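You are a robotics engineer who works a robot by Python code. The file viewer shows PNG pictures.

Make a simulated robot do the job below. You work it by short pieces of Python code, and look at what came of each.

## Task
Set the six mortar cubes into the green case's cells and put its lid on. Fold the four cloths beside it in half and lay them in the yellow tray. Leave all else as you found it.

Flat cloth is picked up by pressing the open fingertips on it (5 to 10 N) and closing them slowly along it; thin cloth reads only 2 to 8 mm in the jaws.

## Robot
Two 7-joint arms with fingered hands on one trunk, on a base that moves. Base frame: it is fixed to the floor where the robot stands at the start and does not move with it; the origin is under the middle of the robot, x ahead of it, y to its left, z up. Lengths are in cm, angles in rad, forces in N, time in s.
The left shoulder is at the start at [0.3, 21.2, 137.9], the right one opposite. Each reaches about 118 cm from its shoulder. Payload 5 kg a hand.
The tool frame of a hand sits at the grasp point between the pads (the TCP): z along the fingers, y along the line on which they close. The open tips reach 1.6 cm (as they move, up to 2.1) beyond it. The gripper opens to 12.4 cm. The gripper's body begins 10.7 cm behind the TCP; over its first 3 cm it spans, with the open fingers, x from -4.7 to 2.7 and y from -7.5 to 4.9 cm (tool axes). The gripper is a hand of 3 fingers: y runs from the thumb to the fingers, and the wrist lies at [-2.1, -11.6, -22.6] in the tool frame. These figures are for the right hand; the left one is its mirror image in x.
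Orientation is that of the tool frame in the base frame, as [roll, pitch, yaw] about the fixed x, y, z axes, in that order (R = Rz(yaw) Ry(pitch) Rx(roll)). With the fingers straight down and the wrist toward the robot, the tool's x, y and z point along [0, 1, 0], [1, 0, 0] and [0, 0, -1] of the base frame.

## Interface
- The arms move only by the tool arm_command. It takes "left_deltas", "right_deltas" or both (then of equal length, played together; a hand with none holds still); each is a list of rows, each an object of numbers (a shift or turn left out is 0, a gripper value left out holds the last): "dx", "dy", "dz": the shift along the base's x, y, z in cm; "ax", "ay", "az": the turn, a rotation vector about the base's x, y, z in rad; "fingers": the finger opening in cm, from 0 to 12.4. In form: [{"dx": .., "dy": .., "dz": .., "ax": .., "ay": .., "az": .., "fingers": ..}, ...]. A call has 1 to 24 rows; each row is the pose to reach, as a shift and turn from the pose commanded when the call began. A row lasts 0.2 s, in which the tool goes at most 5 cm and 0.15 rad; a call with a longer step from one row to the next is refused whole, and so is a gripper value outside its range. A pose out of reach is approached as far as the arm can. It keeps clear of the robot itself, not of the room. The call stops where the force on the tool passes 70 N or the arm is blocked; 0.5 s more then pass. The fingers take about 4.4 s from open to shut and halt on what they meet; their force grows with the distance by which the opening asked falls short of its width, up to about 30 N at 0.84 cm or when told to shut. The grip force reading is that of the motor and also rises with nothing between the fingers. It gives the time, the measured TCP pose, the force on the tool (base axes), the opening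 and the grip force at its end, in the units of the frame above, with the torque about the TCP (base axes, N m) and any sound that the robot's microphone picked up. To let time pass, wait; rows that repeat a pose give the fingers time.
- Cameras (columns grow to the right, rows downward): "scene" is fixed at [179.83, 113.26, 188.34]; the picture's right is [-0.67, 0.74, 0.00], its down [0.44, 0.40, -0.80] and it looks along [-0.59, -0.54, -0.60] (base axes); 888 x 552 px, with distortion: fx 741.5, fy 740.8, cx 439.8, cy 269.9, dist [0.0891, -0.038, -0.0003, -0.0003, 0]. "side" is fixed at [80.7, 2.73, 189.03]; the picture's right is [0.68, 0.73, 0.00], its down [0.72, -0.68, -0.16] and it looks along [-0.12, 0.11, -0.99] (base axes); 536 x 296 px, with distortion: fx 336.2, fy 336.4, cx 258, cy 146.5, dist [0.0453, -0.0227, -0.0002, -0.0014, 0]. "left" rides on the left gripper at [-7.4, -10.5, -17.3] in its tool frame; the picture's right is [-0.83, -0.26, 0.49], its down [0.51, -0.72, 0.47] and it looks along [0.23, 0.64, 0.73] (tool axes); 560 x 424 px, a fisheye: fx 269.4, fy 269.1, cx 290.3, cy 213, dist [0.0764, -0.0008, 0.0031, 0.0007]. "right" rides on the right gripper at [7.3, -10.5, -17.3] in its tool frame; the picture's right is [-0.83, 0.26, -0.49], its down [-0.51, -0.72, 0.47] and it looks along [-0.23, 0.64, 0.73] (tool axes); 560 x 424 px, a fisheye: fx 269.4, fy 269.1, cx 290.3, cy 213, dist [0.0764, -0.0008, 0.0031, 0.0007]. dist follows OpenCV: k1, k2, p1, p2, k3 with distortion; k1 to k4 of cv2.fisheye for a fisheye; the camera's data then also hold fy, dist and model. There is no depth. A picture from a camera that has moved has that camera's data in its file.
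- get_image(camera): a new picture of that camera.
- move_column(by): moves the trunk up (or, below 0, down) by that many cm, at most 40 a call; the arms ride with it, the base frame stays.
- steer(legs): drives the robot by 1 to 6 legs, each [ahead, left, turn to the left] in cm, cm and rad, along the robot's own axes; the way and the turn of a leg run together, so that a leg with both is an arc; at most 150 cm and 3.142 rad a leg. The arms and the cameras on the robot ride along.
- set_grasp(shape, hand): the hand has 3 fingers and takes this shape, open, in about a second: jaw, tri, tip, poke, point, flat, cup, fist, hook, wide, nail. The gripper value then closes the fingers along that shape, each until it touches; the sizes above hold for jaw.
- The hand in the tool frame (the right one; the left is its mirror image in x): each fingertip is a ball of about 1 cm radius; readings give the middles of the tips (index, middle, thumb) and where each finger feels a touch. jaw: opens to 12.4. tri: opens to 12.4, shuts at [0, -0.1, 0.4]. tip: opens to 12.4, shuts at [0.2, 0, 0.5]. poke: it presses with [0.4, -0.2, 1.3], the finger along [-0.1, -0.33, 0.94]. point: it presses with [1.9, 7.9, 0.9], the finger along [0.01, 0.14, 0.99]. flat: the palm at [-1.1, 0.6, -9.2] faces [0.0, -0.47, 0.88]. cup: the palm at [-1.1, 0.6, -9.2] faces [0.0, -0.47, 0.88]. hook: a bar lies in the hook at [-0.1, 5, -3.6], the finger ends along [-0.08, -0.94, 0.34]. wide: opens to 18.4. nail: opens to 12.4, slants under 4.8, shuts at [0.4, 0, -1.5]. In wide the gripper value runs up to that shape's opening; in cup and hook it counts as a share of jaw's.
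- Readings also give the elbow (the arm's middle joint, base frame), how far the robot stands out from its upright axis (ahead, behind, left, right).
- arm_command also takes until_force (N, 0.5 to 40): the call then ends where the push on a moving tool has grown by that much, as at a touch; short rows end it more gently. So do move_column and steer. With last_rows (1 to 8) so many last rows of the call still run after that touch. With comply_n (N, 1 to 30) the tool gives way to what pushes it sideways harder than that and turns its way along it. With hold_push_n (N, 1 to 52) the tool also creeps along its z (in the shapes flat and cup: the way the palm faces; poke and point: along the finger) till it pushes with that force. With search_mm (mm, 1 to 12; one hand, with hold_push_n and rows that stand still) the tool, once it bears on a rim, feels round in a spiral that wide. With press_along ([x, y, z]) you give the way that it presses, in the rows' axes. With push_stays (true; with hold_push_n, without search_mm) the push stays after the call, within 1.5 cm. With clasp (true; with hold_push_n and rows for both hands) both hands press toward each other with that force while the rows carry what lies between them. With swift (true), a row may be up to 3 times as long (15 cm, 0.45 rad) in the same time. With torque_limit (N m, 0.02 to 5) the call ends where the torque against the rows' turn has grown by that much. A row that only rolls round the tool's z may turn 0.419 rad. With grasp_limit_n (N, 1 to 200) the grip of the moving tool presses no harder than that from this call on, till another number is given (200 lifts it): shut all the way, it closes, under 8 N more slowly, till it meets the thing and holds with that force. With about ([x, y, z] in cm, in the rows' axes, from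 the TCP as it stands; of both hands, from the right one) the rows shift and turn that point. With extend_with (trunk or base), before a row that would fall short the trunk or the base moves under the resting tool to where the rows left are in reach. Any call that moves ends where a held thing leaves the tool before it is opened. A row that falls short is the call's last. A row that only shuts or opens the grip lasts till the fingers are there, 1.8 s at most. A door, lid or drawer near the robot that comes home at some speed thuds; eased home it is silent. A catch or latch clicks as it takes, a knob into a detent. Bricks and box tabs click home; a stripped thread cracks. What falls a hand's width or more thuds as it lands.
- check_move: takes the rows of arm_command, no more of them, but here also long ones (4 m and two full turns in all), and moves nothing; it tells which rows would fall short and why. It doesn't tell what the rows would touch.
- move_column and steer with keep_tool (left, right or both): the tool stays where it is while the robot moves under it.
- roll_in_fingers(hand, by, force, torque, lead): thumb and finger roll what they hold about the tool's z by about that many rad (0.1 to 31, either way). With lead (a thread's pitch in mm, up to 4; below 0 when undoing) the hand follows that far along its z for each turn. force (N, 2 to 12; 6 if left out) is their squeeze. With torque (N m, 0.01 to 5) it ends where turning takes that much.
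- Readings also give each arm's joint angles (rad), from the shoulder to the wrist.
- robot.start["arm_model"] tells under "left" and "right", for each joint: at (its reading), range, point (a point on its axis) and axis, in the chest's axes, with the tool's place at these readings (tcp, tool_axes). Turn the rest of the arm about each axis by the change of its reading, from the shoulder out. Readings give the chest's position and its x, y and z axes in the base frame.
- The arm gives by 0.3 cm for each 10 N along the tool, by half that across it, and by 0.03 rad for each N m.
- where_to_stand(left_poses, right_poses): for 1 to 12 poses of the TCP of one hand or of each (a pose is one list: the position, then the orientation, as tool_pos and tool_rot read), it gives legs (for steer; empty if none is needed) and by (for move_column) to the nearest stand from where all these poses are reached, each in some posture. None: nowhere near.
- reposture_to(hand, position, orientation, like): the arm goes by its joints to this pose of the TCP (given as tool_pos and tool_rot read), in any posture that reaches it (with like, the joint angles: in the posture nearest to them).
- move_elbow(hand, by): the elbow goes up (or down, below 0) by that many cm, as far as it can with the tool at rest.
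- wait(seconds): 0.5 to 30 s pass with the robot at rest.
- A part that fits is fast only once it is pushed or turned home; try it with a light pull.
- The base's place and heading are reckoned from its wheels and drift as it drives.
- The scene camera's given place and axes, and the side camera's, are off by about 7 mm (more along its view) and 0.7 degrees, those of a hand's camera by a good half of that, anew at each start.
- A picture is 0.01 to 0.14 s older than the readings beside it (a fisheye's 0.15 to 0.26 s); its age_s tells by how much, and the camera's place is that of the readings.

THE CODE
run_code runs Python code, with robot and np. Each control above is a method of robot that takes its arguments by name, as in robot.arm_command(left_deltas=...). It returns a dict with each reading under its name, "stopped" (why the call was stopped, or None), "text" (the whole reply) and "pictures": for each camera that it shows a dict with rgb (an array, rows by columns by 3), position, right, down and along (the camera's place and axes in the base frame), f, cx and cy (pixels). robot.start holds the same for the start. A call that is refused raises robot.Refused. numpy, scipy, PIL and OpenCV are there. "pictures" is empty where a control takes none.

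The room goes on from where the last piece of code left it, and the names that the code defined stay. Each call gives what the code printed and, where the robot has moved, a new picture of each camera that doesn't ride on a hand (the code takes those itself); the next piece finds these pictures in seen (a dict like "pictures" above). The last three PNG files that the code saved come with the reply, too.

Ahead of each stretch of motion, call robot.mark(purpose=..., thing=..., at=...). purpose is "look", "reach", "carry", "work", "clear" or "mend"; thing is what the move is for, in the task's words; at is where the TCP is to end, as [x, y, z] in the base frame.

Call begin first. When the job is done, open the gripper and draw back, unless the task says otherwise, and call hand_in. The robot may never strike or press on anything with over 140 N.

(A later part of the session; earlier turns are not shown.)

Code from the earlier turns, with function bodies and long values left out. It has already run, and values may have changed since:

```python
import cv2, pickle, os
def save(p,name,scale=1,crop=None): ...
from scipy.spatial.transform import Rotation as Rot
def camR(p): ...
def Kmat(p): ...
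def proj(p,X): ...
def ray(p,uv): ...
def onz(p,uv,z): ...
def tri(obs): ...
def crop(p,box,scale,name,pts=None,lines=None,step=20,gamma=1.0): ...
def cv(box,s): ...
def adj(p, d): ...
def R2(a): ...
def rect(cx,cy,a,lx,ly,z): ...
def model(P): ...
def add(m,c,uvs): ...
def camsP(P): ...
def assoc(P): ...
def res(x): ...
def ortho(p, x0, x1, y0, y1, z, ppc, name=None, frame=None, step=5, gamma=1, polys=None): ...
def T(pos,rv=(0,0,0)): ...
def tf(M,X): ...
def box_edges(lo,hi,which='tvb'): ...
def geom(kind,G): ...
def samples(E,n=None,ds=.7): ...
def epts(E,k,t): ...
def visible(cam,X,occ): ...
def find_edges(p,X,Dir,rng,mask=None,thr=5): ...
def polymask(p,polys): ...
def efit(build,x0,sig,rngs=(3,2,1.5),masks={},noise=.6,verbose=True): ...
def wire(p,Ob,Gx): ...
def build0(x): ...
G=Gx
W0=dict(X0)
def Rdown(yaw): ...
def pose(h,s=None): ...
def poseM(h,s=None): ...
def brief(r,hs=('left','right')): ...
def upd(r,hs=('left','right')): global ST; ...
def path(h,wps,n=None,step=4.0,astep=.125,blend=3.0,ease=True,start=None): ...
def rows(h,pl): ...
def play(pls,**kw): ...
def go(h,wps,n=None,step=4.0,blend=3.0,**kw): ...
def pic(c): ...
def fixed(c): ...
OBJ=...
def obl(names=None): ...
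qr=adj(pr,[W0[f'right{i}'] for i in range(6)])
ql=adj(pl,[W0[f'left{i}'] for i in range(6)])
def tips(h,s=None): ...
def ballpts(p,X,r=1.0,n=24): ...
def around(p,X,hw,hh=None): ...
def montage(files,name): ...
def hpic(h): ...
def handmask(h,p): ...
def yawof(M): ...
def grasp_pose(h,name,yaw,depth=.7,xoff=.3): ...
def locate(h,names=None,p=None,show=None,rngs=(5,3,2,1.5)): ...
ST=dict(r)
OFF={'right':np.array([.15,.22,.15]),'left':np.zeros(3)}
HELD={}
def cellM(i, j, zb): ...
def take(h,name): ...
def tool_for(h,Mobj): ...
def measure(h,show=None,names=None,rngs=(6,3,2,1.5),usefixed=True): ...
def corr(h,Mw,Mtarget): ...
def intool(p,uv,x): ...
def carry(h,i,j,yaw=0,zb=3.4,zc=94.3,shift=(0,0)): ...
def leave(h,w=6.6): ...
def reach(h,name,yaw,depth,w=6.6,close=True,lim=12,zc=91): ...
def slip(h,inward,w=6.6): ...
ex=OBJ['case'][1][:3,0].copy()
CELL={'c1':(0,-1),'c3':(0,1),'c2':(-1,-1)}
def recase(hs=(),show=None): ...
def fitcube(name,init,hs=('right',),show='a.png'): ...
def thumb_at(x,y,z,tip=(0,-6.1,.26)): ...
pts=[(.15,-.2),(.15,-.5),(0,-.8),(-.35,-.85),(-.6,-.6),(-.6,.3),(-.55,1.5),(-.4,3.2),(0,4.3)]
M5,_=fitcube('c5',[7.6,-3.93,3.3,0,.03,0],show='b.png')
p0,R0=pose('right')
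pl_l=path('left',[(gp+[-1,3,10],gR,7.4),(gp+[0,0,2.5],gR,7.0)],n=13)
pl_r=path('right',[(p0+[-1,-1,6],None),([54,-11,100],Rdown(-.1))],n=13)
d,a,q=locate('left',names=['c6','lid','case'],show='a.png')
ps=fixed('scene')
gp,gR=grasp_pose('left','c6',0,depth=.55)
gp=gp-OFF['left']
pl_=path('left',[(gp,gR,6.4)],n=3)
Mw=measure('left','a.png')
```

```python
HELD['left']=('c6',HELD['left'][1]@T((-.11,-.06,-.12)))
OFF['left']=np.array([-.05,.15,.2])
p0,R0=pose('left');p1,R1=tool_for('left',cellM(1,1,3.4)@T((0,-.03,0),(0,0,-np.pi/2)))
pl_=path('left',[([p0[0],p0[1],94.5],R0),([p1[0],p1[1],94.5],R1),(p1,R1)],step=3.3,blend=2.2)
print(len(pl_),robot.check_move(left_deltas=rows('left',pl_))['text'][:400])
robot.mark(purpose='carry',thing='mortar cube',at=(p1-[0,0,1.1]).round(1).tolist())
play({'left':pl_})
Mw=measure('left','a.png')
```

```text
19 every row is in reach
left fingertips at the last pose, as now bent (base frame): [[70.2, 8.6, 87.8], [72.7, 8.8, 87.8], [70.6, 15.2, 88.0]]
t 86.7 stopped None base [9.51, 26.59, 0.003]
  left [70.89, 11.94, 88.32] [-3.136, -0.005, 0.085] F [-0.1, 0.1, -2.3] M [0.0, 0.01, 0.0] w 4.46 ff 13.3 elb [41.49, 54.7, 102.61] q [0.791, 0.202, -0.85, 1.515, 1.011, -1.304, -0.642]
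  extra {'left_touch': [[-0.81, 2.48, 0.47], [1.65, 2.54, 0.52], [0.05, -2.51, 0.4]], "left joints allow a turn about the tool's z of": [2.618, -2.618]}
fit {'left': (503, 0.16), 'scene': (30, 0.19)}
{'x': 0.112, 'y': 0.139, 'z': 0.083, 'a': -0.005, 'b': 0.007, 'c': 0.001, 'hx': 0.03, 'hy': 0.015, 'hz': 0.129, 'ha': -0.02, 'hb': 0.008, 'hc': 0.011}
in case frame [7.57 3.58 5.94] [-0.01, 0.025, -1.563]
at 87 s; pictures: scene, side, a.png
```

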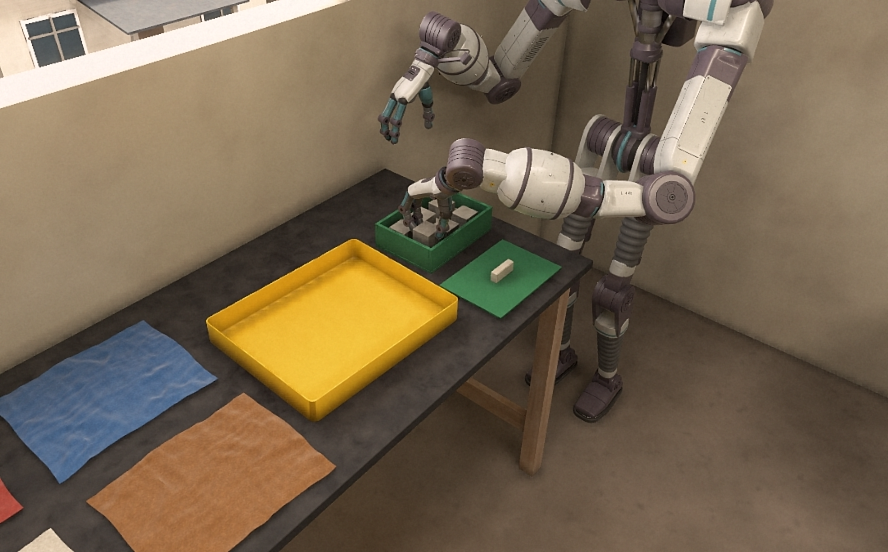

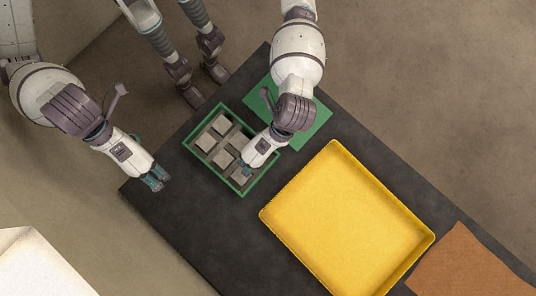

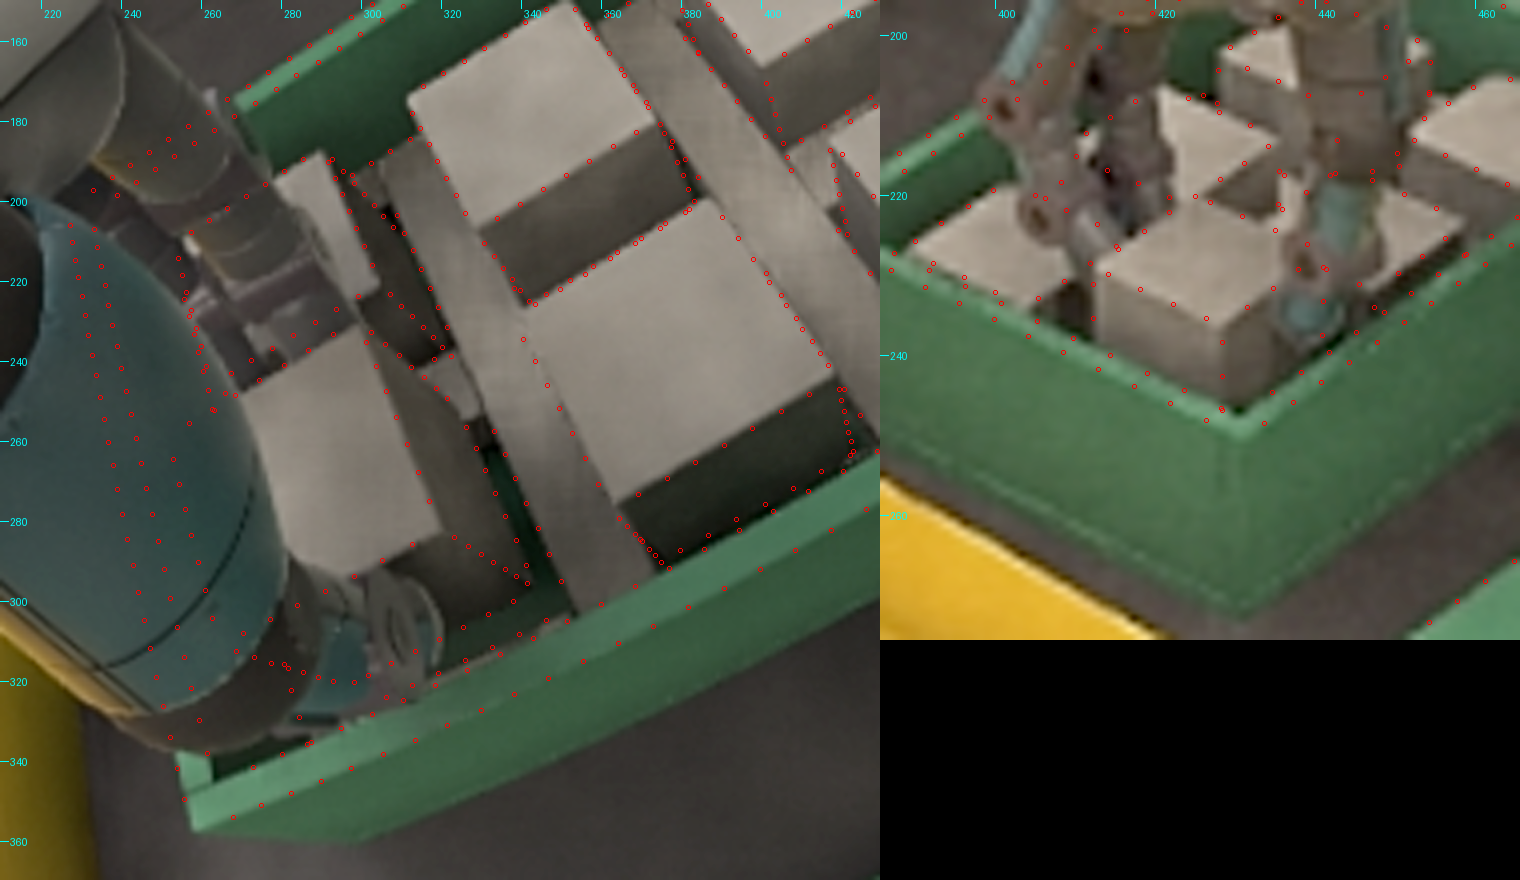

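```python
HELD['left']=('c6',HELD['left'][1]@T((.03,.015,.13),(-.02,.008,.011)))
sh=T((0,-.02,0),(0,0,-np.pi/2))
pa,Ra=corr('left',Mw,cellM(1,1,3.1)@sh); pb,Rb=corr('left',Mw,cellM(1,1,2.05)@sh)
z0=pose('left')[0][2]
r=play({'left':[(pa,Ra,None)]+[(pa+(pb-pa)*t,Rb,None) for t in(.3,.6,.85,1)]},until_force=7)
print('went down',z0-pose('left')[0][2])
Mw=measure('left','a.png')
```

```text
t 88.2 stopped None base [9.51, 26.59, 0.003]
  left [70.6, 11.97, 86.96] [-3.138, -0.023, 0.078] F [1.0, -2.4, 1.1] M [0.38, 0.13, -0.02] w 4.45 ff 12.9 elb [40.92, 54.89, 102.11] q [0.775, 0.208, -0.859, 1.513, 0.998, -1.278, -0.663]
  extra {'left_touch': [[-0.84, 2.6, 0.5], [1.62, 2.47, 0.56], [0.04, -3.04, 0.23]], "left joints allow a turn about the tool's z of": [2.618, -2.793]}
went down 1.3599999999999994
fit {'left': (484, 0.26), 'scene': (18, 0.22)}
{'x': 0.197, 'y': 0.037, 'z': 0.374, 'a': -0.004, 'b': 0.005, 'c': -0.009, 'hx': -0.051, 'hy': -0.016, 'hz': -0.156, 'ha': -0.034, 'hb': 0.011, 'hc': 0.001}
in case frame [7.4  3.57 4.72] [-0.013, 0.044, -1.578]
at 88 s; pictures: scene, side, a.png
```

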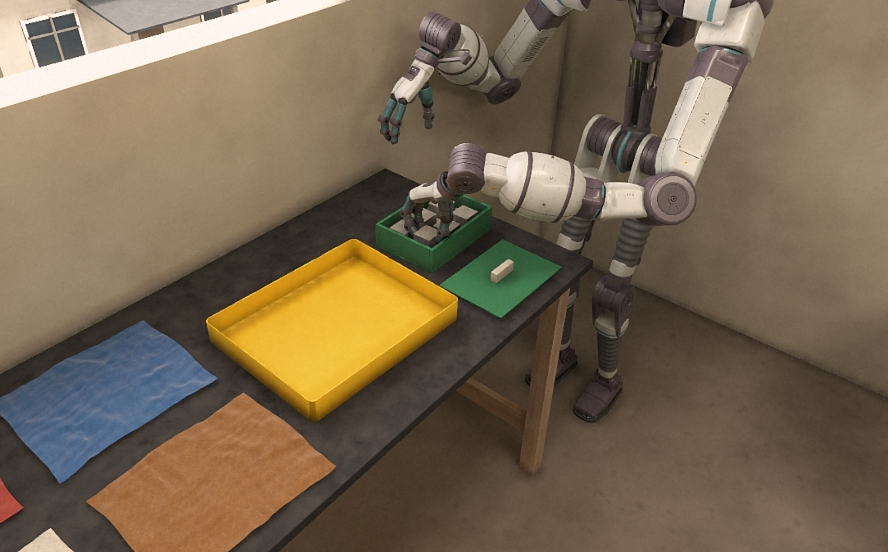

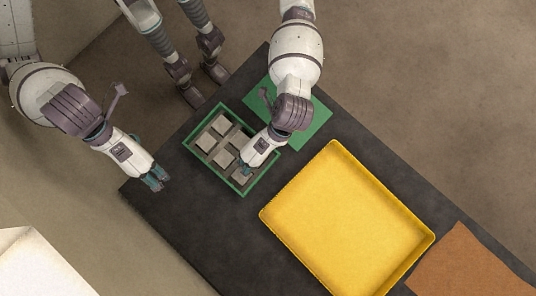

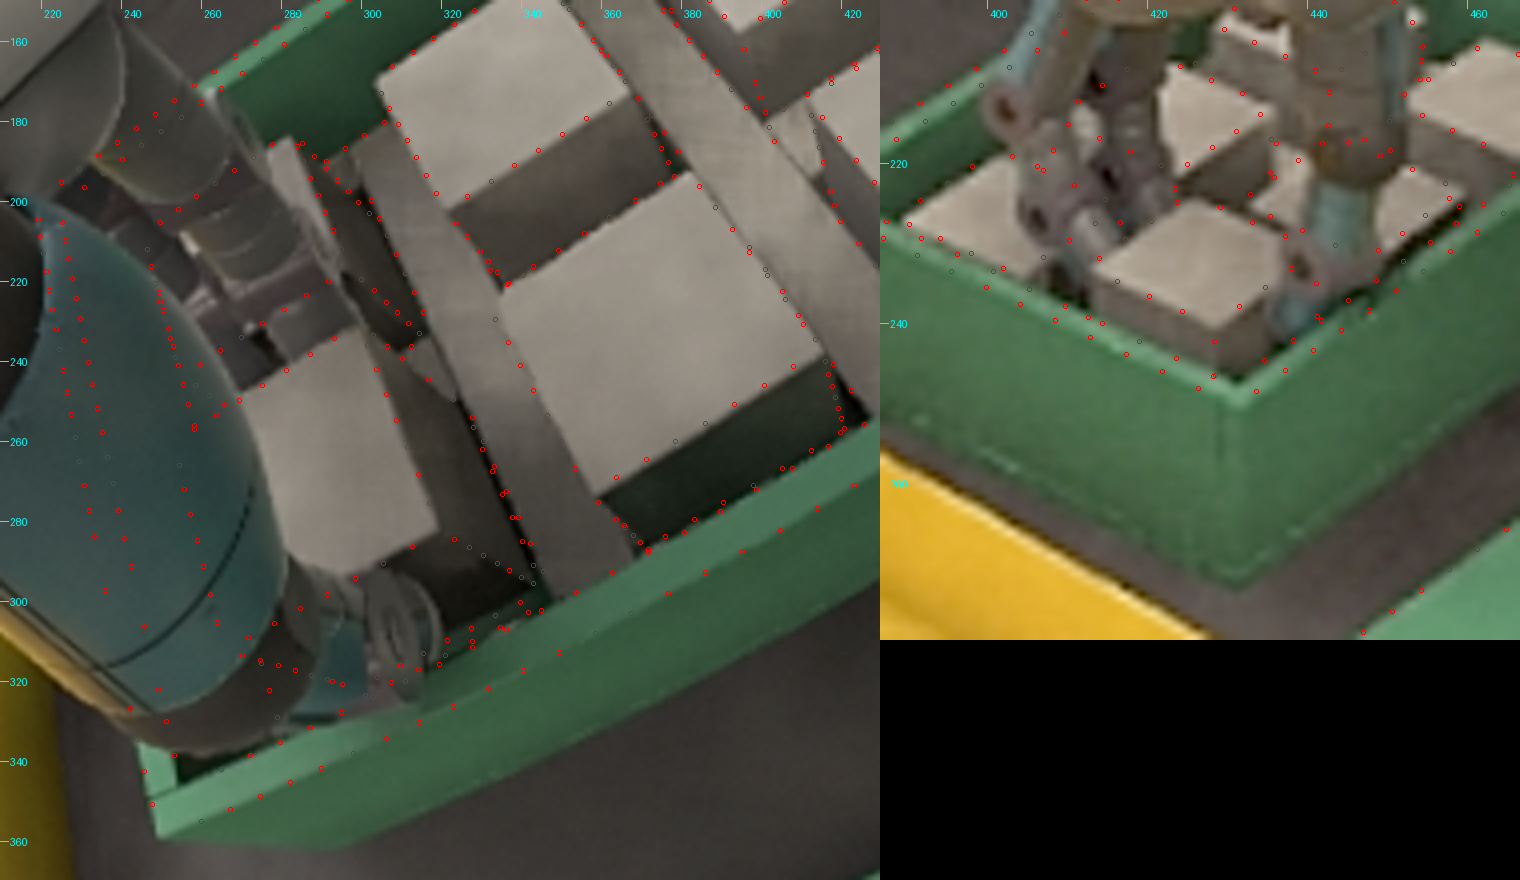

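```python
ey=OBJ['case'][1][:3,1].copy();ex=OBJ['case'][1][:3,0].copy()
p0,R0=pose('left');u=-ey
robot.mark(purpose='clear',thing='mortar cube',at=[p0[0],p0[1],90])
play({'left':[(p0+.03*u,R0,5.0),(p0+.2*u+[0,0,.05],R0,5.4),(p0+.35*u+[0,0,.3],R0,5.6),(p0+.35*u+[0,0,1.3],R0,5.6),(np.r_[(p0+.35*u)[:2],90],R0,5.6)]})
OBJ['c6']=('cube',cellM(1,1,.8));CELL['c6']=(1,1)
recase(('left',),'a.png')
```

```text
t 91.4 stopped None base [9.51, 26.59, 0.003]
  left [70.63, 11.65, 89.86] [3.136, -0.023, 0.08] F [0.1, -0.1, 0.2] M [0.03, 0.01, -0.02] w 5.62 ff 0.1 elb [41.59, 54.91, 102.7] q [0.794, 0.208, -0.848, 1.55, 1.007, -1.309, -0.628]
  extra {"left joints allow a turn about the tool's z of": [2.618, -2.618]}
fit {'scene': (236, 0.07), 'side': (481, 0.09), 'left': (444, 0.12)}
case moved -0.01 0.32 0.017 {'c1': [0.19, 0.11, -0.03, -0.0], 'c3': [0.2, 0.04, 0.04, 0.02], 'c2': [0.04, 0.18, 0.02, -0.01], 'c4': [-0.04, -0.2, -0.01, -0.02], 'c5': [0.26, -0.14, 0.05, 0.0], 'c6': [0.02, -0.16, 0.04, 0.0]}
at 91 s; pictures: scene, side, a.png
```

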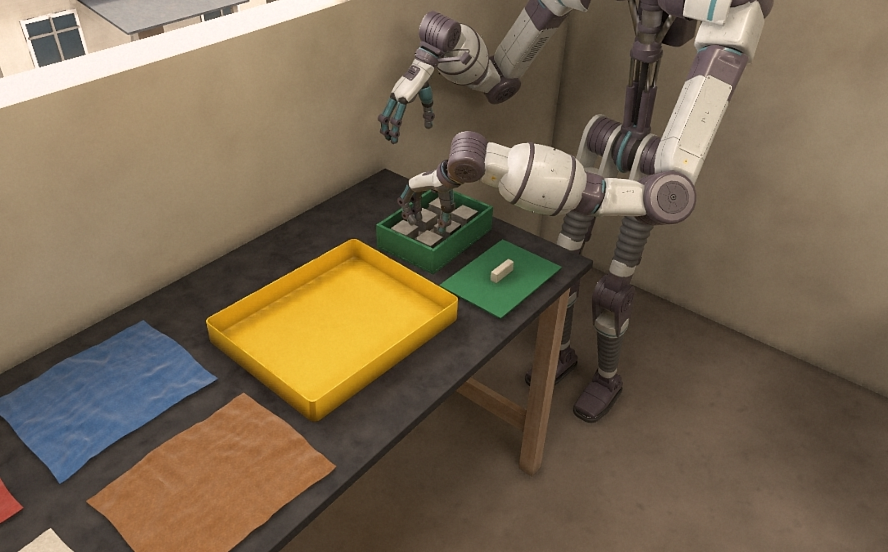

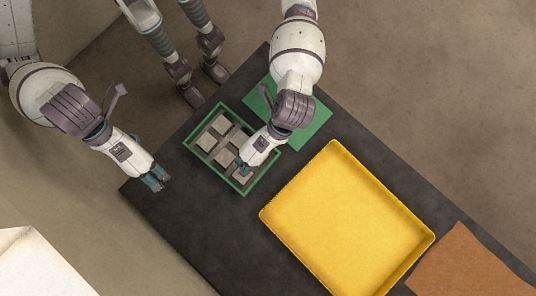

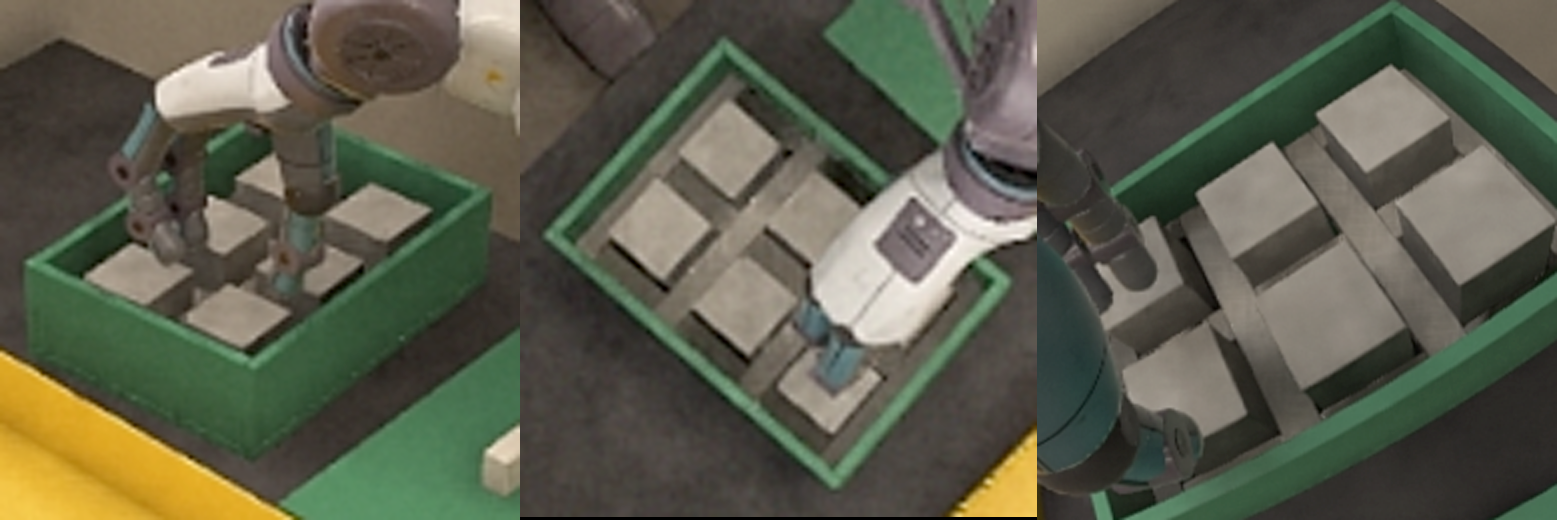

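```python
Ml=OBJ['lid'][1];gR=Rdown(yawof(Ml)-np.pi/2);OFF['left']=np.array([.1,.1,.2])
gp=Ml[:3,3]+gR.apply([-.15,0,0])+[0,0,3.2]-OFF['left']
robot.mark(purpose='reach',thing='lid',at=gp.round(1).tolist())
p0,R0=pose('left')
pl_=path('left',[(p0+[-.5,3,1.3],None,5.2),(gp+[0,0,7],gR,4.2),(gp,gR,4.0)],step=3.3,blend=2.3)
r=play({'left':pl_+[(gp,gR,2.6),(gp,gR,0)]},grasp_limit_n=20)
d,a,q=locate('left',names=['lid','case'],show='a.png')
```

```text
t 95.8 stopped None base [9.51, 26.58, 0.003]
  left [65.22, 31.03, 83.12] [-3.14, -0.007, 0.055] F [0.0, -0.5, 0.6] M [0.04, -0.02, 0.01] w 2.06 ff 20.1 elb [31.9, 70.01, 101.71] q [0.593, 0.536, -0.742, 1.724, 1.175, -1.267, -0.831]
  extra {'left_mean force': [-0.18, 0.41, 0.39], 'left_touch': [[-0.85, 0.99, 0.35], [1.58, 1.03, 0.39], [0.0, -0.9, 0.22]], 'right_mean force': [0.33, 0.32, -0.41], "left joints allow a turn about the tool's z of": [2.793, -3.142]}
fit {'left': (339, 0.24)}
true-told {'x': 0.149, 'y': 0.121, 'z': 0.315, 'a': -0.005, 'b': 0.004, 'c': 0.003}
at 96 s; pictures: scene, side, a.png
```

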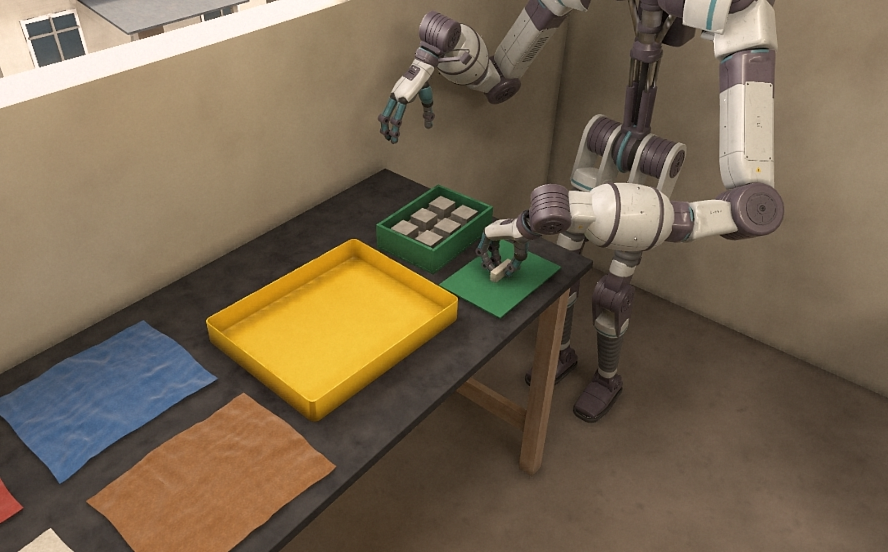

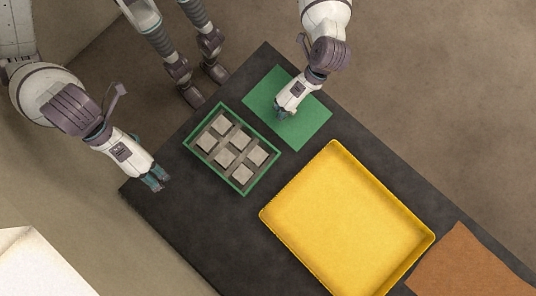

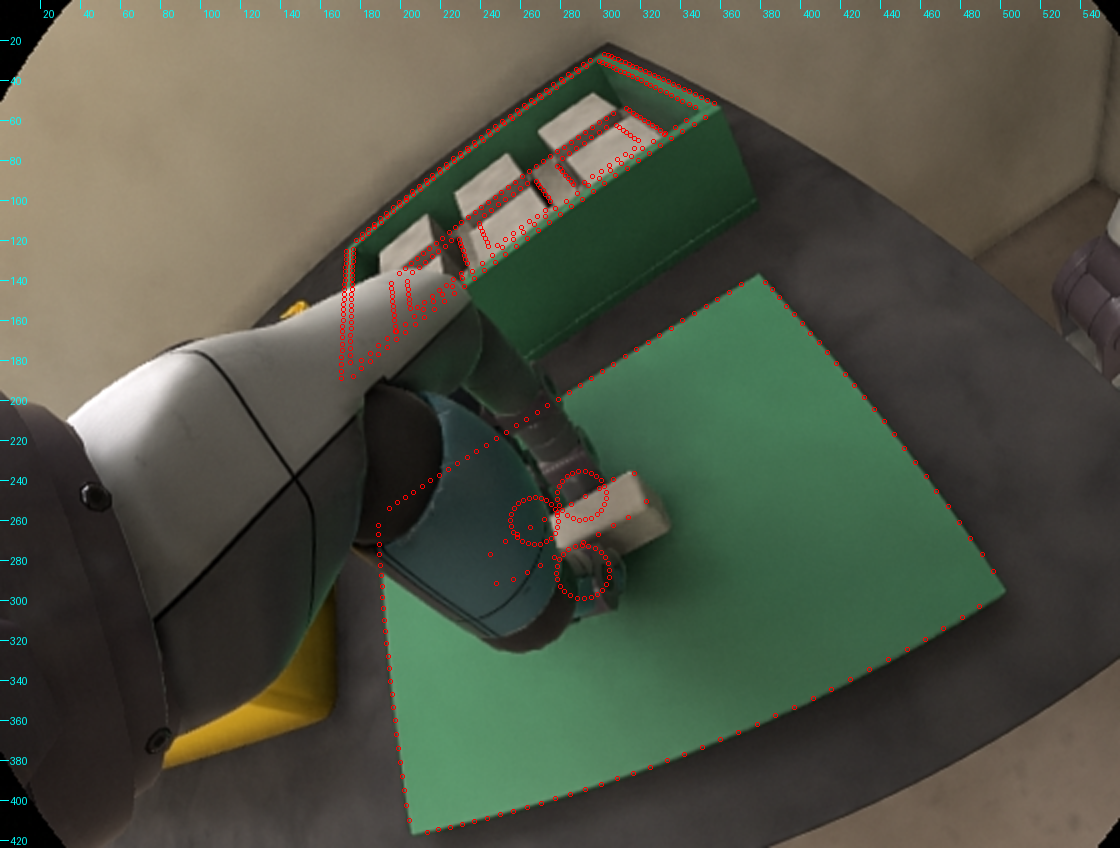

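```python
Mt=poseM('left');Mt[:3,3]+=d
HELD['left']=('lid',np.linalg.inv(Mt)@OBJ['lid'][1]);del OBJ['lid']
OFF['left']=np.array([.12,.12,.2])
p0,R0=pose('left');p1,R1=tool_for('left',OBJ['case'][1]@T((0,0,G['h']+1.3)))
robot.mark(purpose='carry',thing='lid',at=(p1-[0,0,2]).round(1).tolist())
go('left',[(p0+[0,0,10.3],R0),(np.r_[p1[:2],p0[2]+10.3],R1),(p1,R1)],step=2.8,blend=1.8)
def lidfit(Mguess,show='a.png',hs=('left','right')):
    F={c:fixed(c) for c in('scene','side')};Hp={h:hpic(h) for h in hs};Mc=OBJ['case'][1]
    x0=dict(x=0,y=0,z=0,a=0,b=0,c=0,cx=0,cy=0,ca=0);sg=dict(x=.3,y=.3,z=.3,a=.03,b=.03,c=.03,cx=.05,cy=.05,ca=.003)
    for h in hs:
        for i in range(6): x0[h+str(i)]=0;sg[h+str(i)]=.3 if i<3 else .01
    def build(x):
        M=Mc@T((x['cx'],x['cy'],0),(0,0,x['ca']))
        Ob=[('caseout',M,None),('lid',Mguess@T((x['x'],x['y'],x['z']),(x['a'],x['b'],x['c'])),None)]
        Cs=dict(F);Cs.update({h:adj(Hp[h],[x[h+str(i)] for i in range(6)]) for h in hs});return Cs,Ob,G
    masks={h:handmask(h,Hp[h]) for h in hs}
    for c,f in F.items():
        m=np.zeros(f['rgb'].shape[:2],np.uint8);M=poseM('left')
        hull=np.r_[tips('left'),tf(M,[[-a,b,c_] for a in(-4,3) for b,c_ in((7,-4),(4,-11),(-7,-4),(-16,-24),(-8,-28))])]
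        cv2.fillConvexPoly(m,cv2.convexHull(proj(f,hull).astype(np.int32)),1);masks[c]=cv2.dilate(m,np.ones((5,5),np.uint8))>0
    x=efit(build,x0,sg,rngs=(4,3,2,1.5),masks=masks);Cs,Ob,_=build(x)
    M=np.linalg.inv(Ob[0][1])@Ob[1][1];print('lid in case frame',M[:3,3],Rot.from_matrix(M[:3,:3]).as_rotvec().round(3).tolist(),'case shift',round(x['cx'],2),round(x['cy'],2),round(x['ca'],3))
    fl=[]
    for c,f in Cs.items():
        if c=='side': continue
        hw,sc_={'scene':(70,4),'right':(110,2.5)}.get(c,(200,1.4))
        crop(f,around(f,Ob[0][1][:3,3]+[0,0,6],hw),sc_,c+'_t.png',gamma=.8,step=0,pts=wire(f,Ob,G)[::2]);fl.append(c+'_t.png')
    montage(fl,show);return Ob[1][1],Ob[0][1],Cs
_geom=geom
def geom(kind,G):
    if kind=='caseout':
        a,b,h=G['lx']/2,G['ly']/2,G['h'];return box_edges((-a,-b,0),(a,b,h),'tvb'),[((-a,-b,0),(a,b,h))]
    return _geom(kind,G)
Mt=poseM('left');Mt[:3,3]+=OFF['left']
Mlid,Mcase,Cs_=lidfit(Mt@HELD['left'][1])
```

```text
t 99.4 stopped None base [9.51, 26.59, 0.003]
  left [63.74, 8.15, 91.51] [-3.136, -0.004, 0.106] F [-0.1, -0.6, -4.3] M [0.1, -0.01, 0.0] w 1.84 ff 20.2 elb [40.12, 54.39, 101.29] q [0.754, 0.201, -0.904, 1.712, 0.923, -1.347, -0.438]
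  extra {'left_touch': [[-0.8, 0.99, 0.36], [1.46, 1.02, 0.43], [-0.04, -0.83, 0.17]], "left joints allow a turn about the tool's z of": [2.967, -2.443]}
fit {'scene': (219, 0.34), 'side': (205, 0.29), 'left': (168, 0.1), 'right': (214, 0.17)}
lid in case frame [-0.04  0.19  8.12] [0.016, 0.029, -0.015] case shift -0.03 -0.05 0.006
at 99 s; pictures: scene, side, a.png
```

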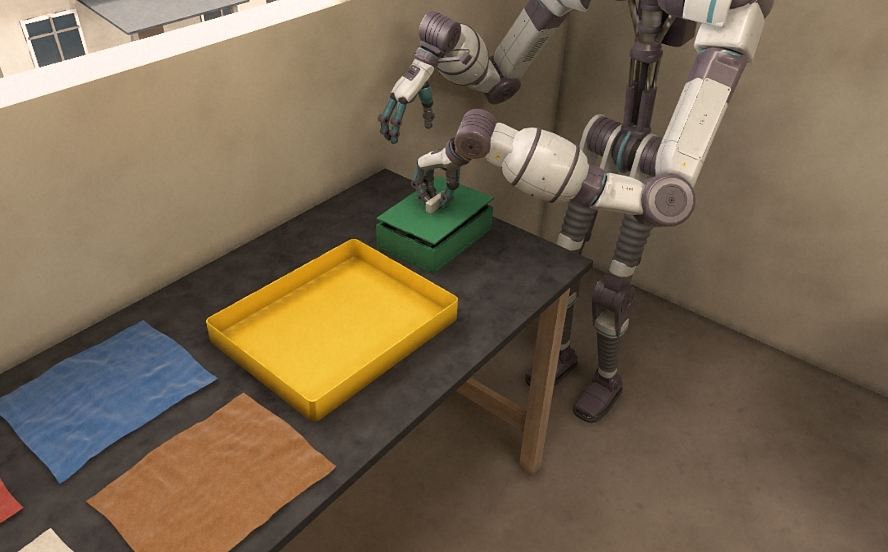

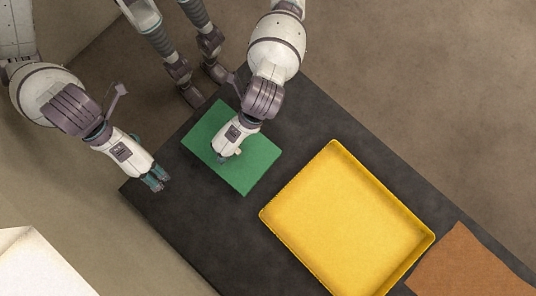

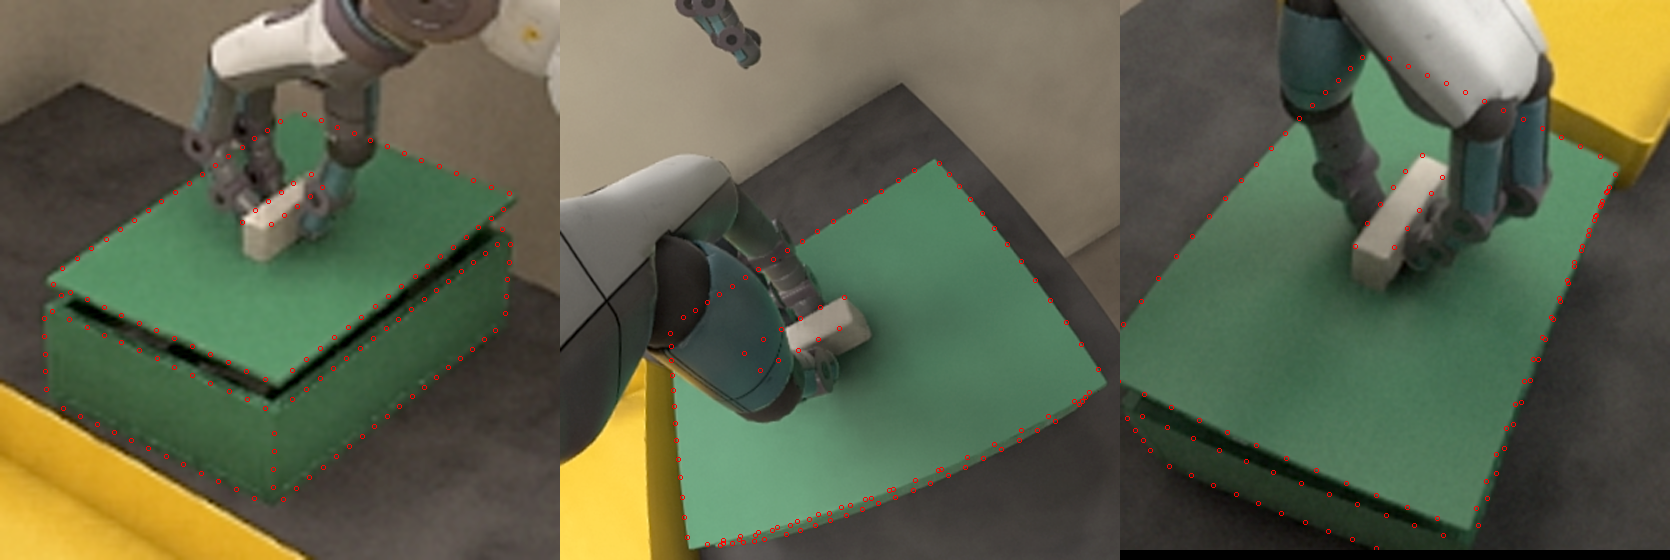

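```python
Mc=OBJ['case'][1]@T((-.01,-.02,0),(0,0,.002))
pa,Ra=corr('left',Mlid,Mc@T((0,0,7.7))); pb,Rb=corr('left',Mlid,Mc@T((0,0,5.8)))
HELD['left']=('lid',np.linalg.inv(Mt)@Mlid)
z0=pose('left')[0][2]
r=play({'left':[(pa,Ra,None)]+[(pa+(pb-pa)*t,Rb,None) for t in(.15,.3,.45,.6,.75,.88,1)]},until_force=9)
print('went down',z0-pose('left')[0][2])
Mt=poseM('left');Mt[:3,3]+=OFF['left']
Mlid,Mcase,Cs_=lidfit(Mt@HELD['left'][1])
```

```text
t 101.2 stopped None base [9.51, 26.59, 0.003]
  left [63.75, 8.01, 89.48] [3.128, -0.032, 0.115] F [-0.3, 0.3, 4.1] M [0.04, 0.04, 0.0] w 1.66 ff 20.5 elb [38.91, 54.79, 100.4] q [0.724, 0.209, -0.915, 1.707, 0.89, -1.29, -0.459]
  extra {'left_touch': [[-0.92, 0.96, 0.5], [1.68, 1.05, 0.43], [-0.03, -0.83, 0.29]], "left joints allow a turn about the tool's z of": [2.967, -2.443]}
went down 2.030000000000001
fit {'scene': (229, 0.23), 'side': (203, 0.15), 'left': (182, 0.16), 'right': (245, 0.14)}
lid in case frame [-0.02  0.02  6.22] [-0.002, -0.002, 0.002] case shift -0.06 -0.12 0.003
at 101 s; pictures: scene, side, a.png
```

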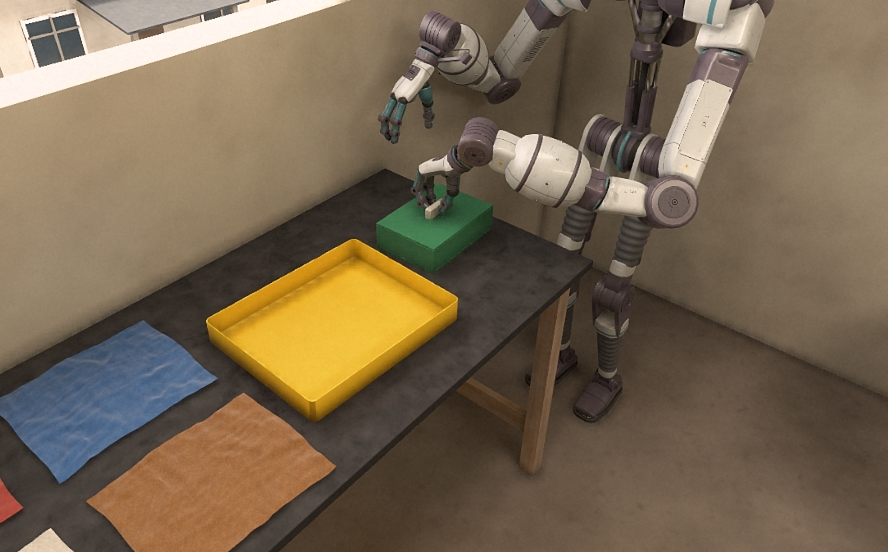

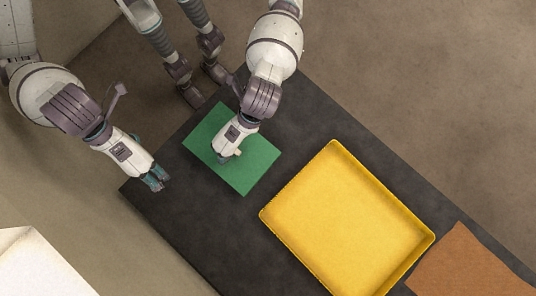

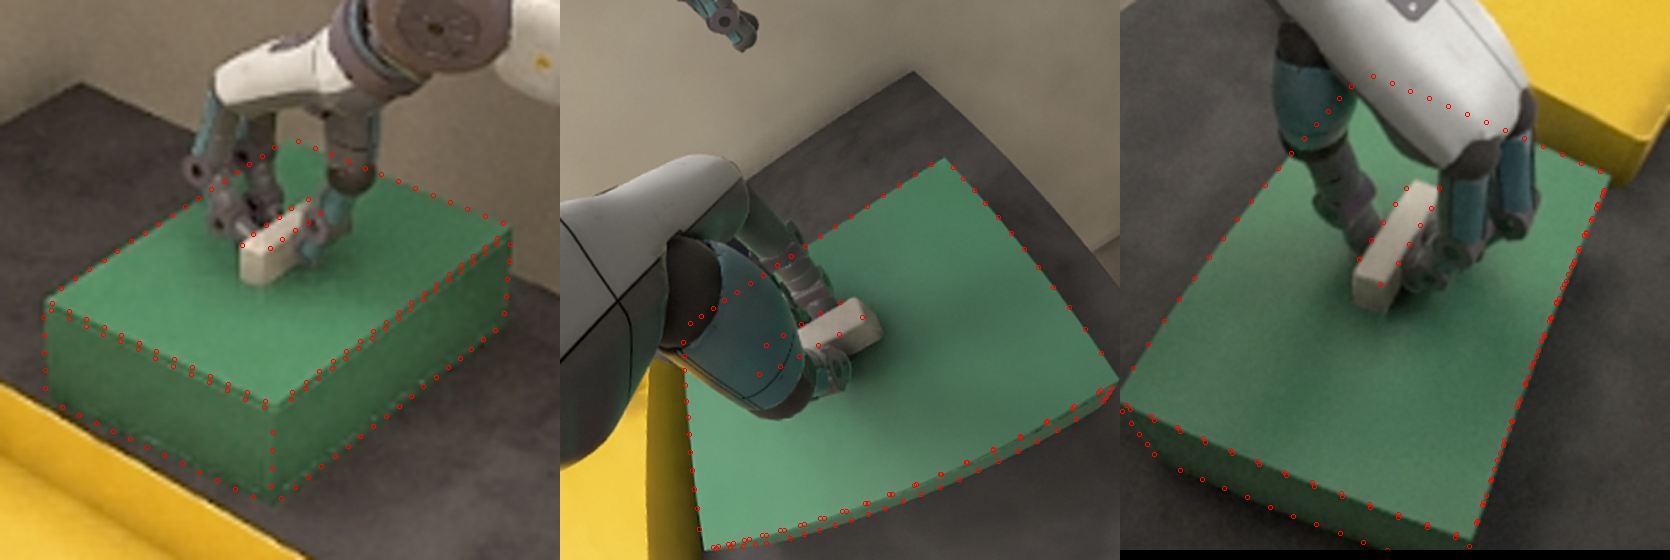

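```python
p0,R0=pose('left')
robot.mark(purpose='work',thing='lid',at=p0.round(1).tolist())
r=play({'left':[(p0+[0,0,-z],R0,None) for z in(.25,.5,.7,.7)]})
print([l for l in r['text'].split('\n') if 'sound' in l or 'click' in l or 'heard' in l])
Mlid,Mcase,Cs_=lidfit(Mlid,show='t9.png');os.remove('t9.png')
crop(Cs_['scene'],(370,180,500,275),7,'t1.png',gamma=.7,step=0);crop(Cs_['right'],around(Cs_['right'],Mcase[:3,3]+[-8,0,5],110,80),4,'t2.png',gamma=.6,step=0);montage(['t1.png','t2.png'],'a.png')
```

```text
t 102.1 stopped None base [9.5, 26.59, 0.003]
  left [63.71, 7.93, 89.39] [3.122, -0.033, 0.116] F [0.2, -0.1, 17.2] M [0.07, 0.1, -0.03] w 1.7 ff 19.9 elb [38.8, 54.81, 100.42] q [0.723, 0.208, -0.915, 1.703, 0.892, -1.283, -0.463]
  extra {'left_touch': [[-0.88, 1.08, 0.37], [1.64, 0.96, 0.41], [-0.13, -0.82, 0.34]], "left joints allow a turn about the tool's z of": [2.967, -2.443]}
[]
fit {'scene': (222, 0.19), 'side': (178, 0.17), 'left': (172, 0.08), 'right': (156, 0.11)}
lid in case frame [-0.07 -0.12  6.24] [0.002, -0.001, 0.001] case shift -0.02 -0.05 0.002
at 102 s; pictures: scene, side, a.png
```

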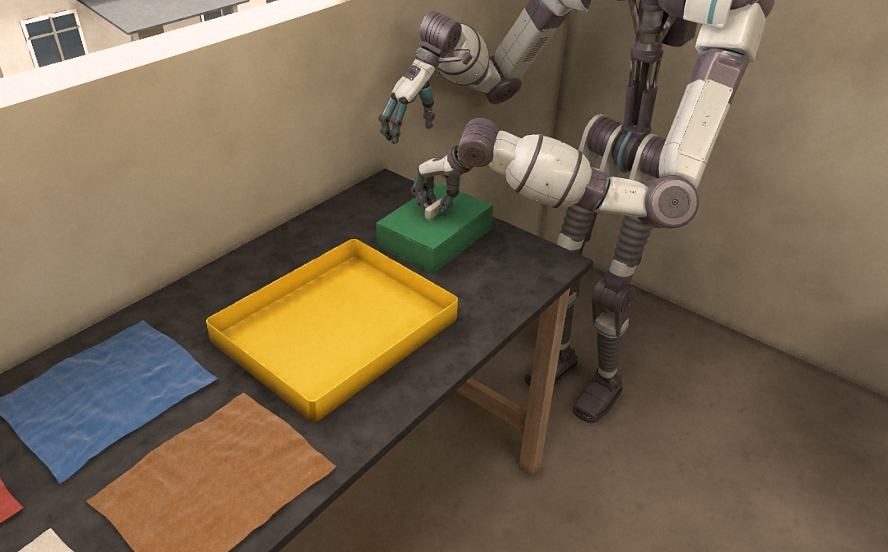

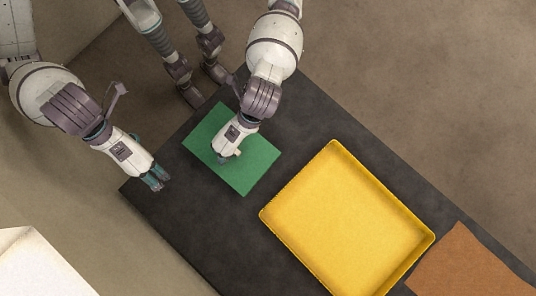

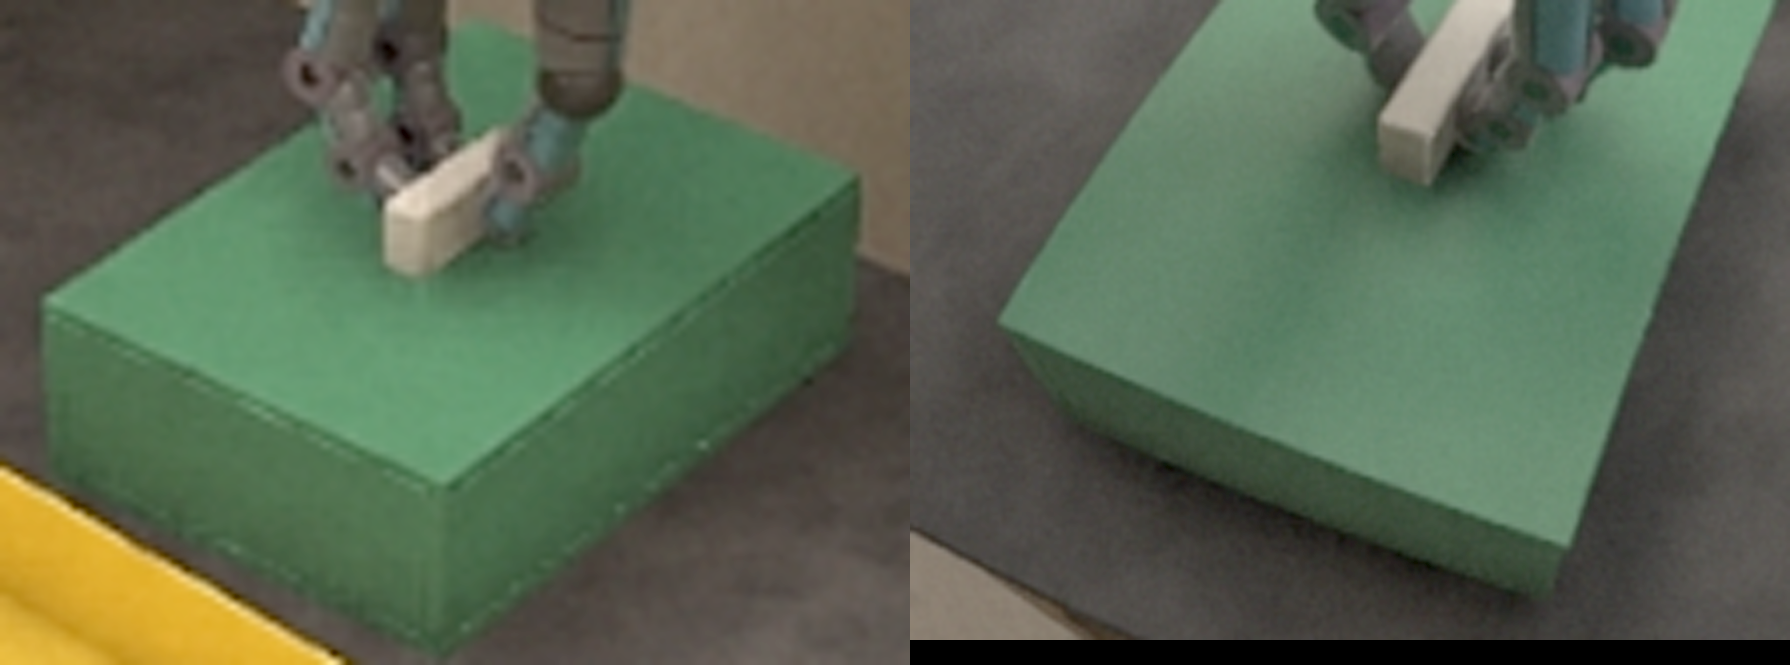

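```python
p0,R0=pose('left')
robot.mark(purpose='clear',thing='lid',at=[62,30,101])
r=play({'left':[(p0+[0,0,.6],R0,None),(p0+[0,0,.6],R0,3.6),(p0+[0,0,2],R0,4.4),(p0+[0,0,4.5],R0,5)]})
OBJ['lid']=('lid',Mlid)
C00,_,_=build0(W0)
print('bench corner',tri([(C00['left'],np.array([130.8,110])),(ql,np.array([149.3,94.6]))]))
print('far wall foot',onz(ql,[(232,134),(262,112),(292,90)],0), 'table far leg',onz(ql,[(339,155)],0),onz(qr,[(140,35)],0))
print('table far corner',tri([(C00['left'],np.array([212.5,75.3])),(ql,np.array([258.8,47.8]))]))
Mlid,Mcase,Cs_=lidfit(Mlid)
```

```text
t 104.5 stopped None base [9.51, 26.59, 0.003]
  left [63.69, 8.08, 92.98] [3.13, -0.033, 0.116] F [0.2, -0.5, 0.1] M [0.08, 0.02, -0.02] w 4.82 ff 0.0 elb [39.91, 54.59, 101.2] q [0.749, 0.202, -0.892, 1.751, 0.899, -1.349, -0.424]
  extra {"left joints allow a turn about the tool's z of": [2.967, -2.443]}
bench corner (array([291.93, 141.59,  79.37]), [array([-0.1, -0.1]), array([0.1, 0.1])])
far wall foot [[298.75 116.65   0.  ]
 [299.29  81.38   0.  ]
 [301.68  47.23   0.  ]] table far leg [[195.12  47.21   0.  ]] [[225.04 142.99   0.  ]]
table far corner (array([199.25,  52.24,  80.41]), [array([-0.1, -0.1]), array([0.1, 0.1])])
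fit {'scene': (250, 0.2), 'side': (203, 0.29), 'left': (151, 0.08), 'right': (266, 0.19)}
lid in case frame [-0.05  0.05  6.13] [-0.0, -0.005, 0.002] case shift -0.04 -0.04 0.003
at 105 s; pictures: scene, side, a.png
```

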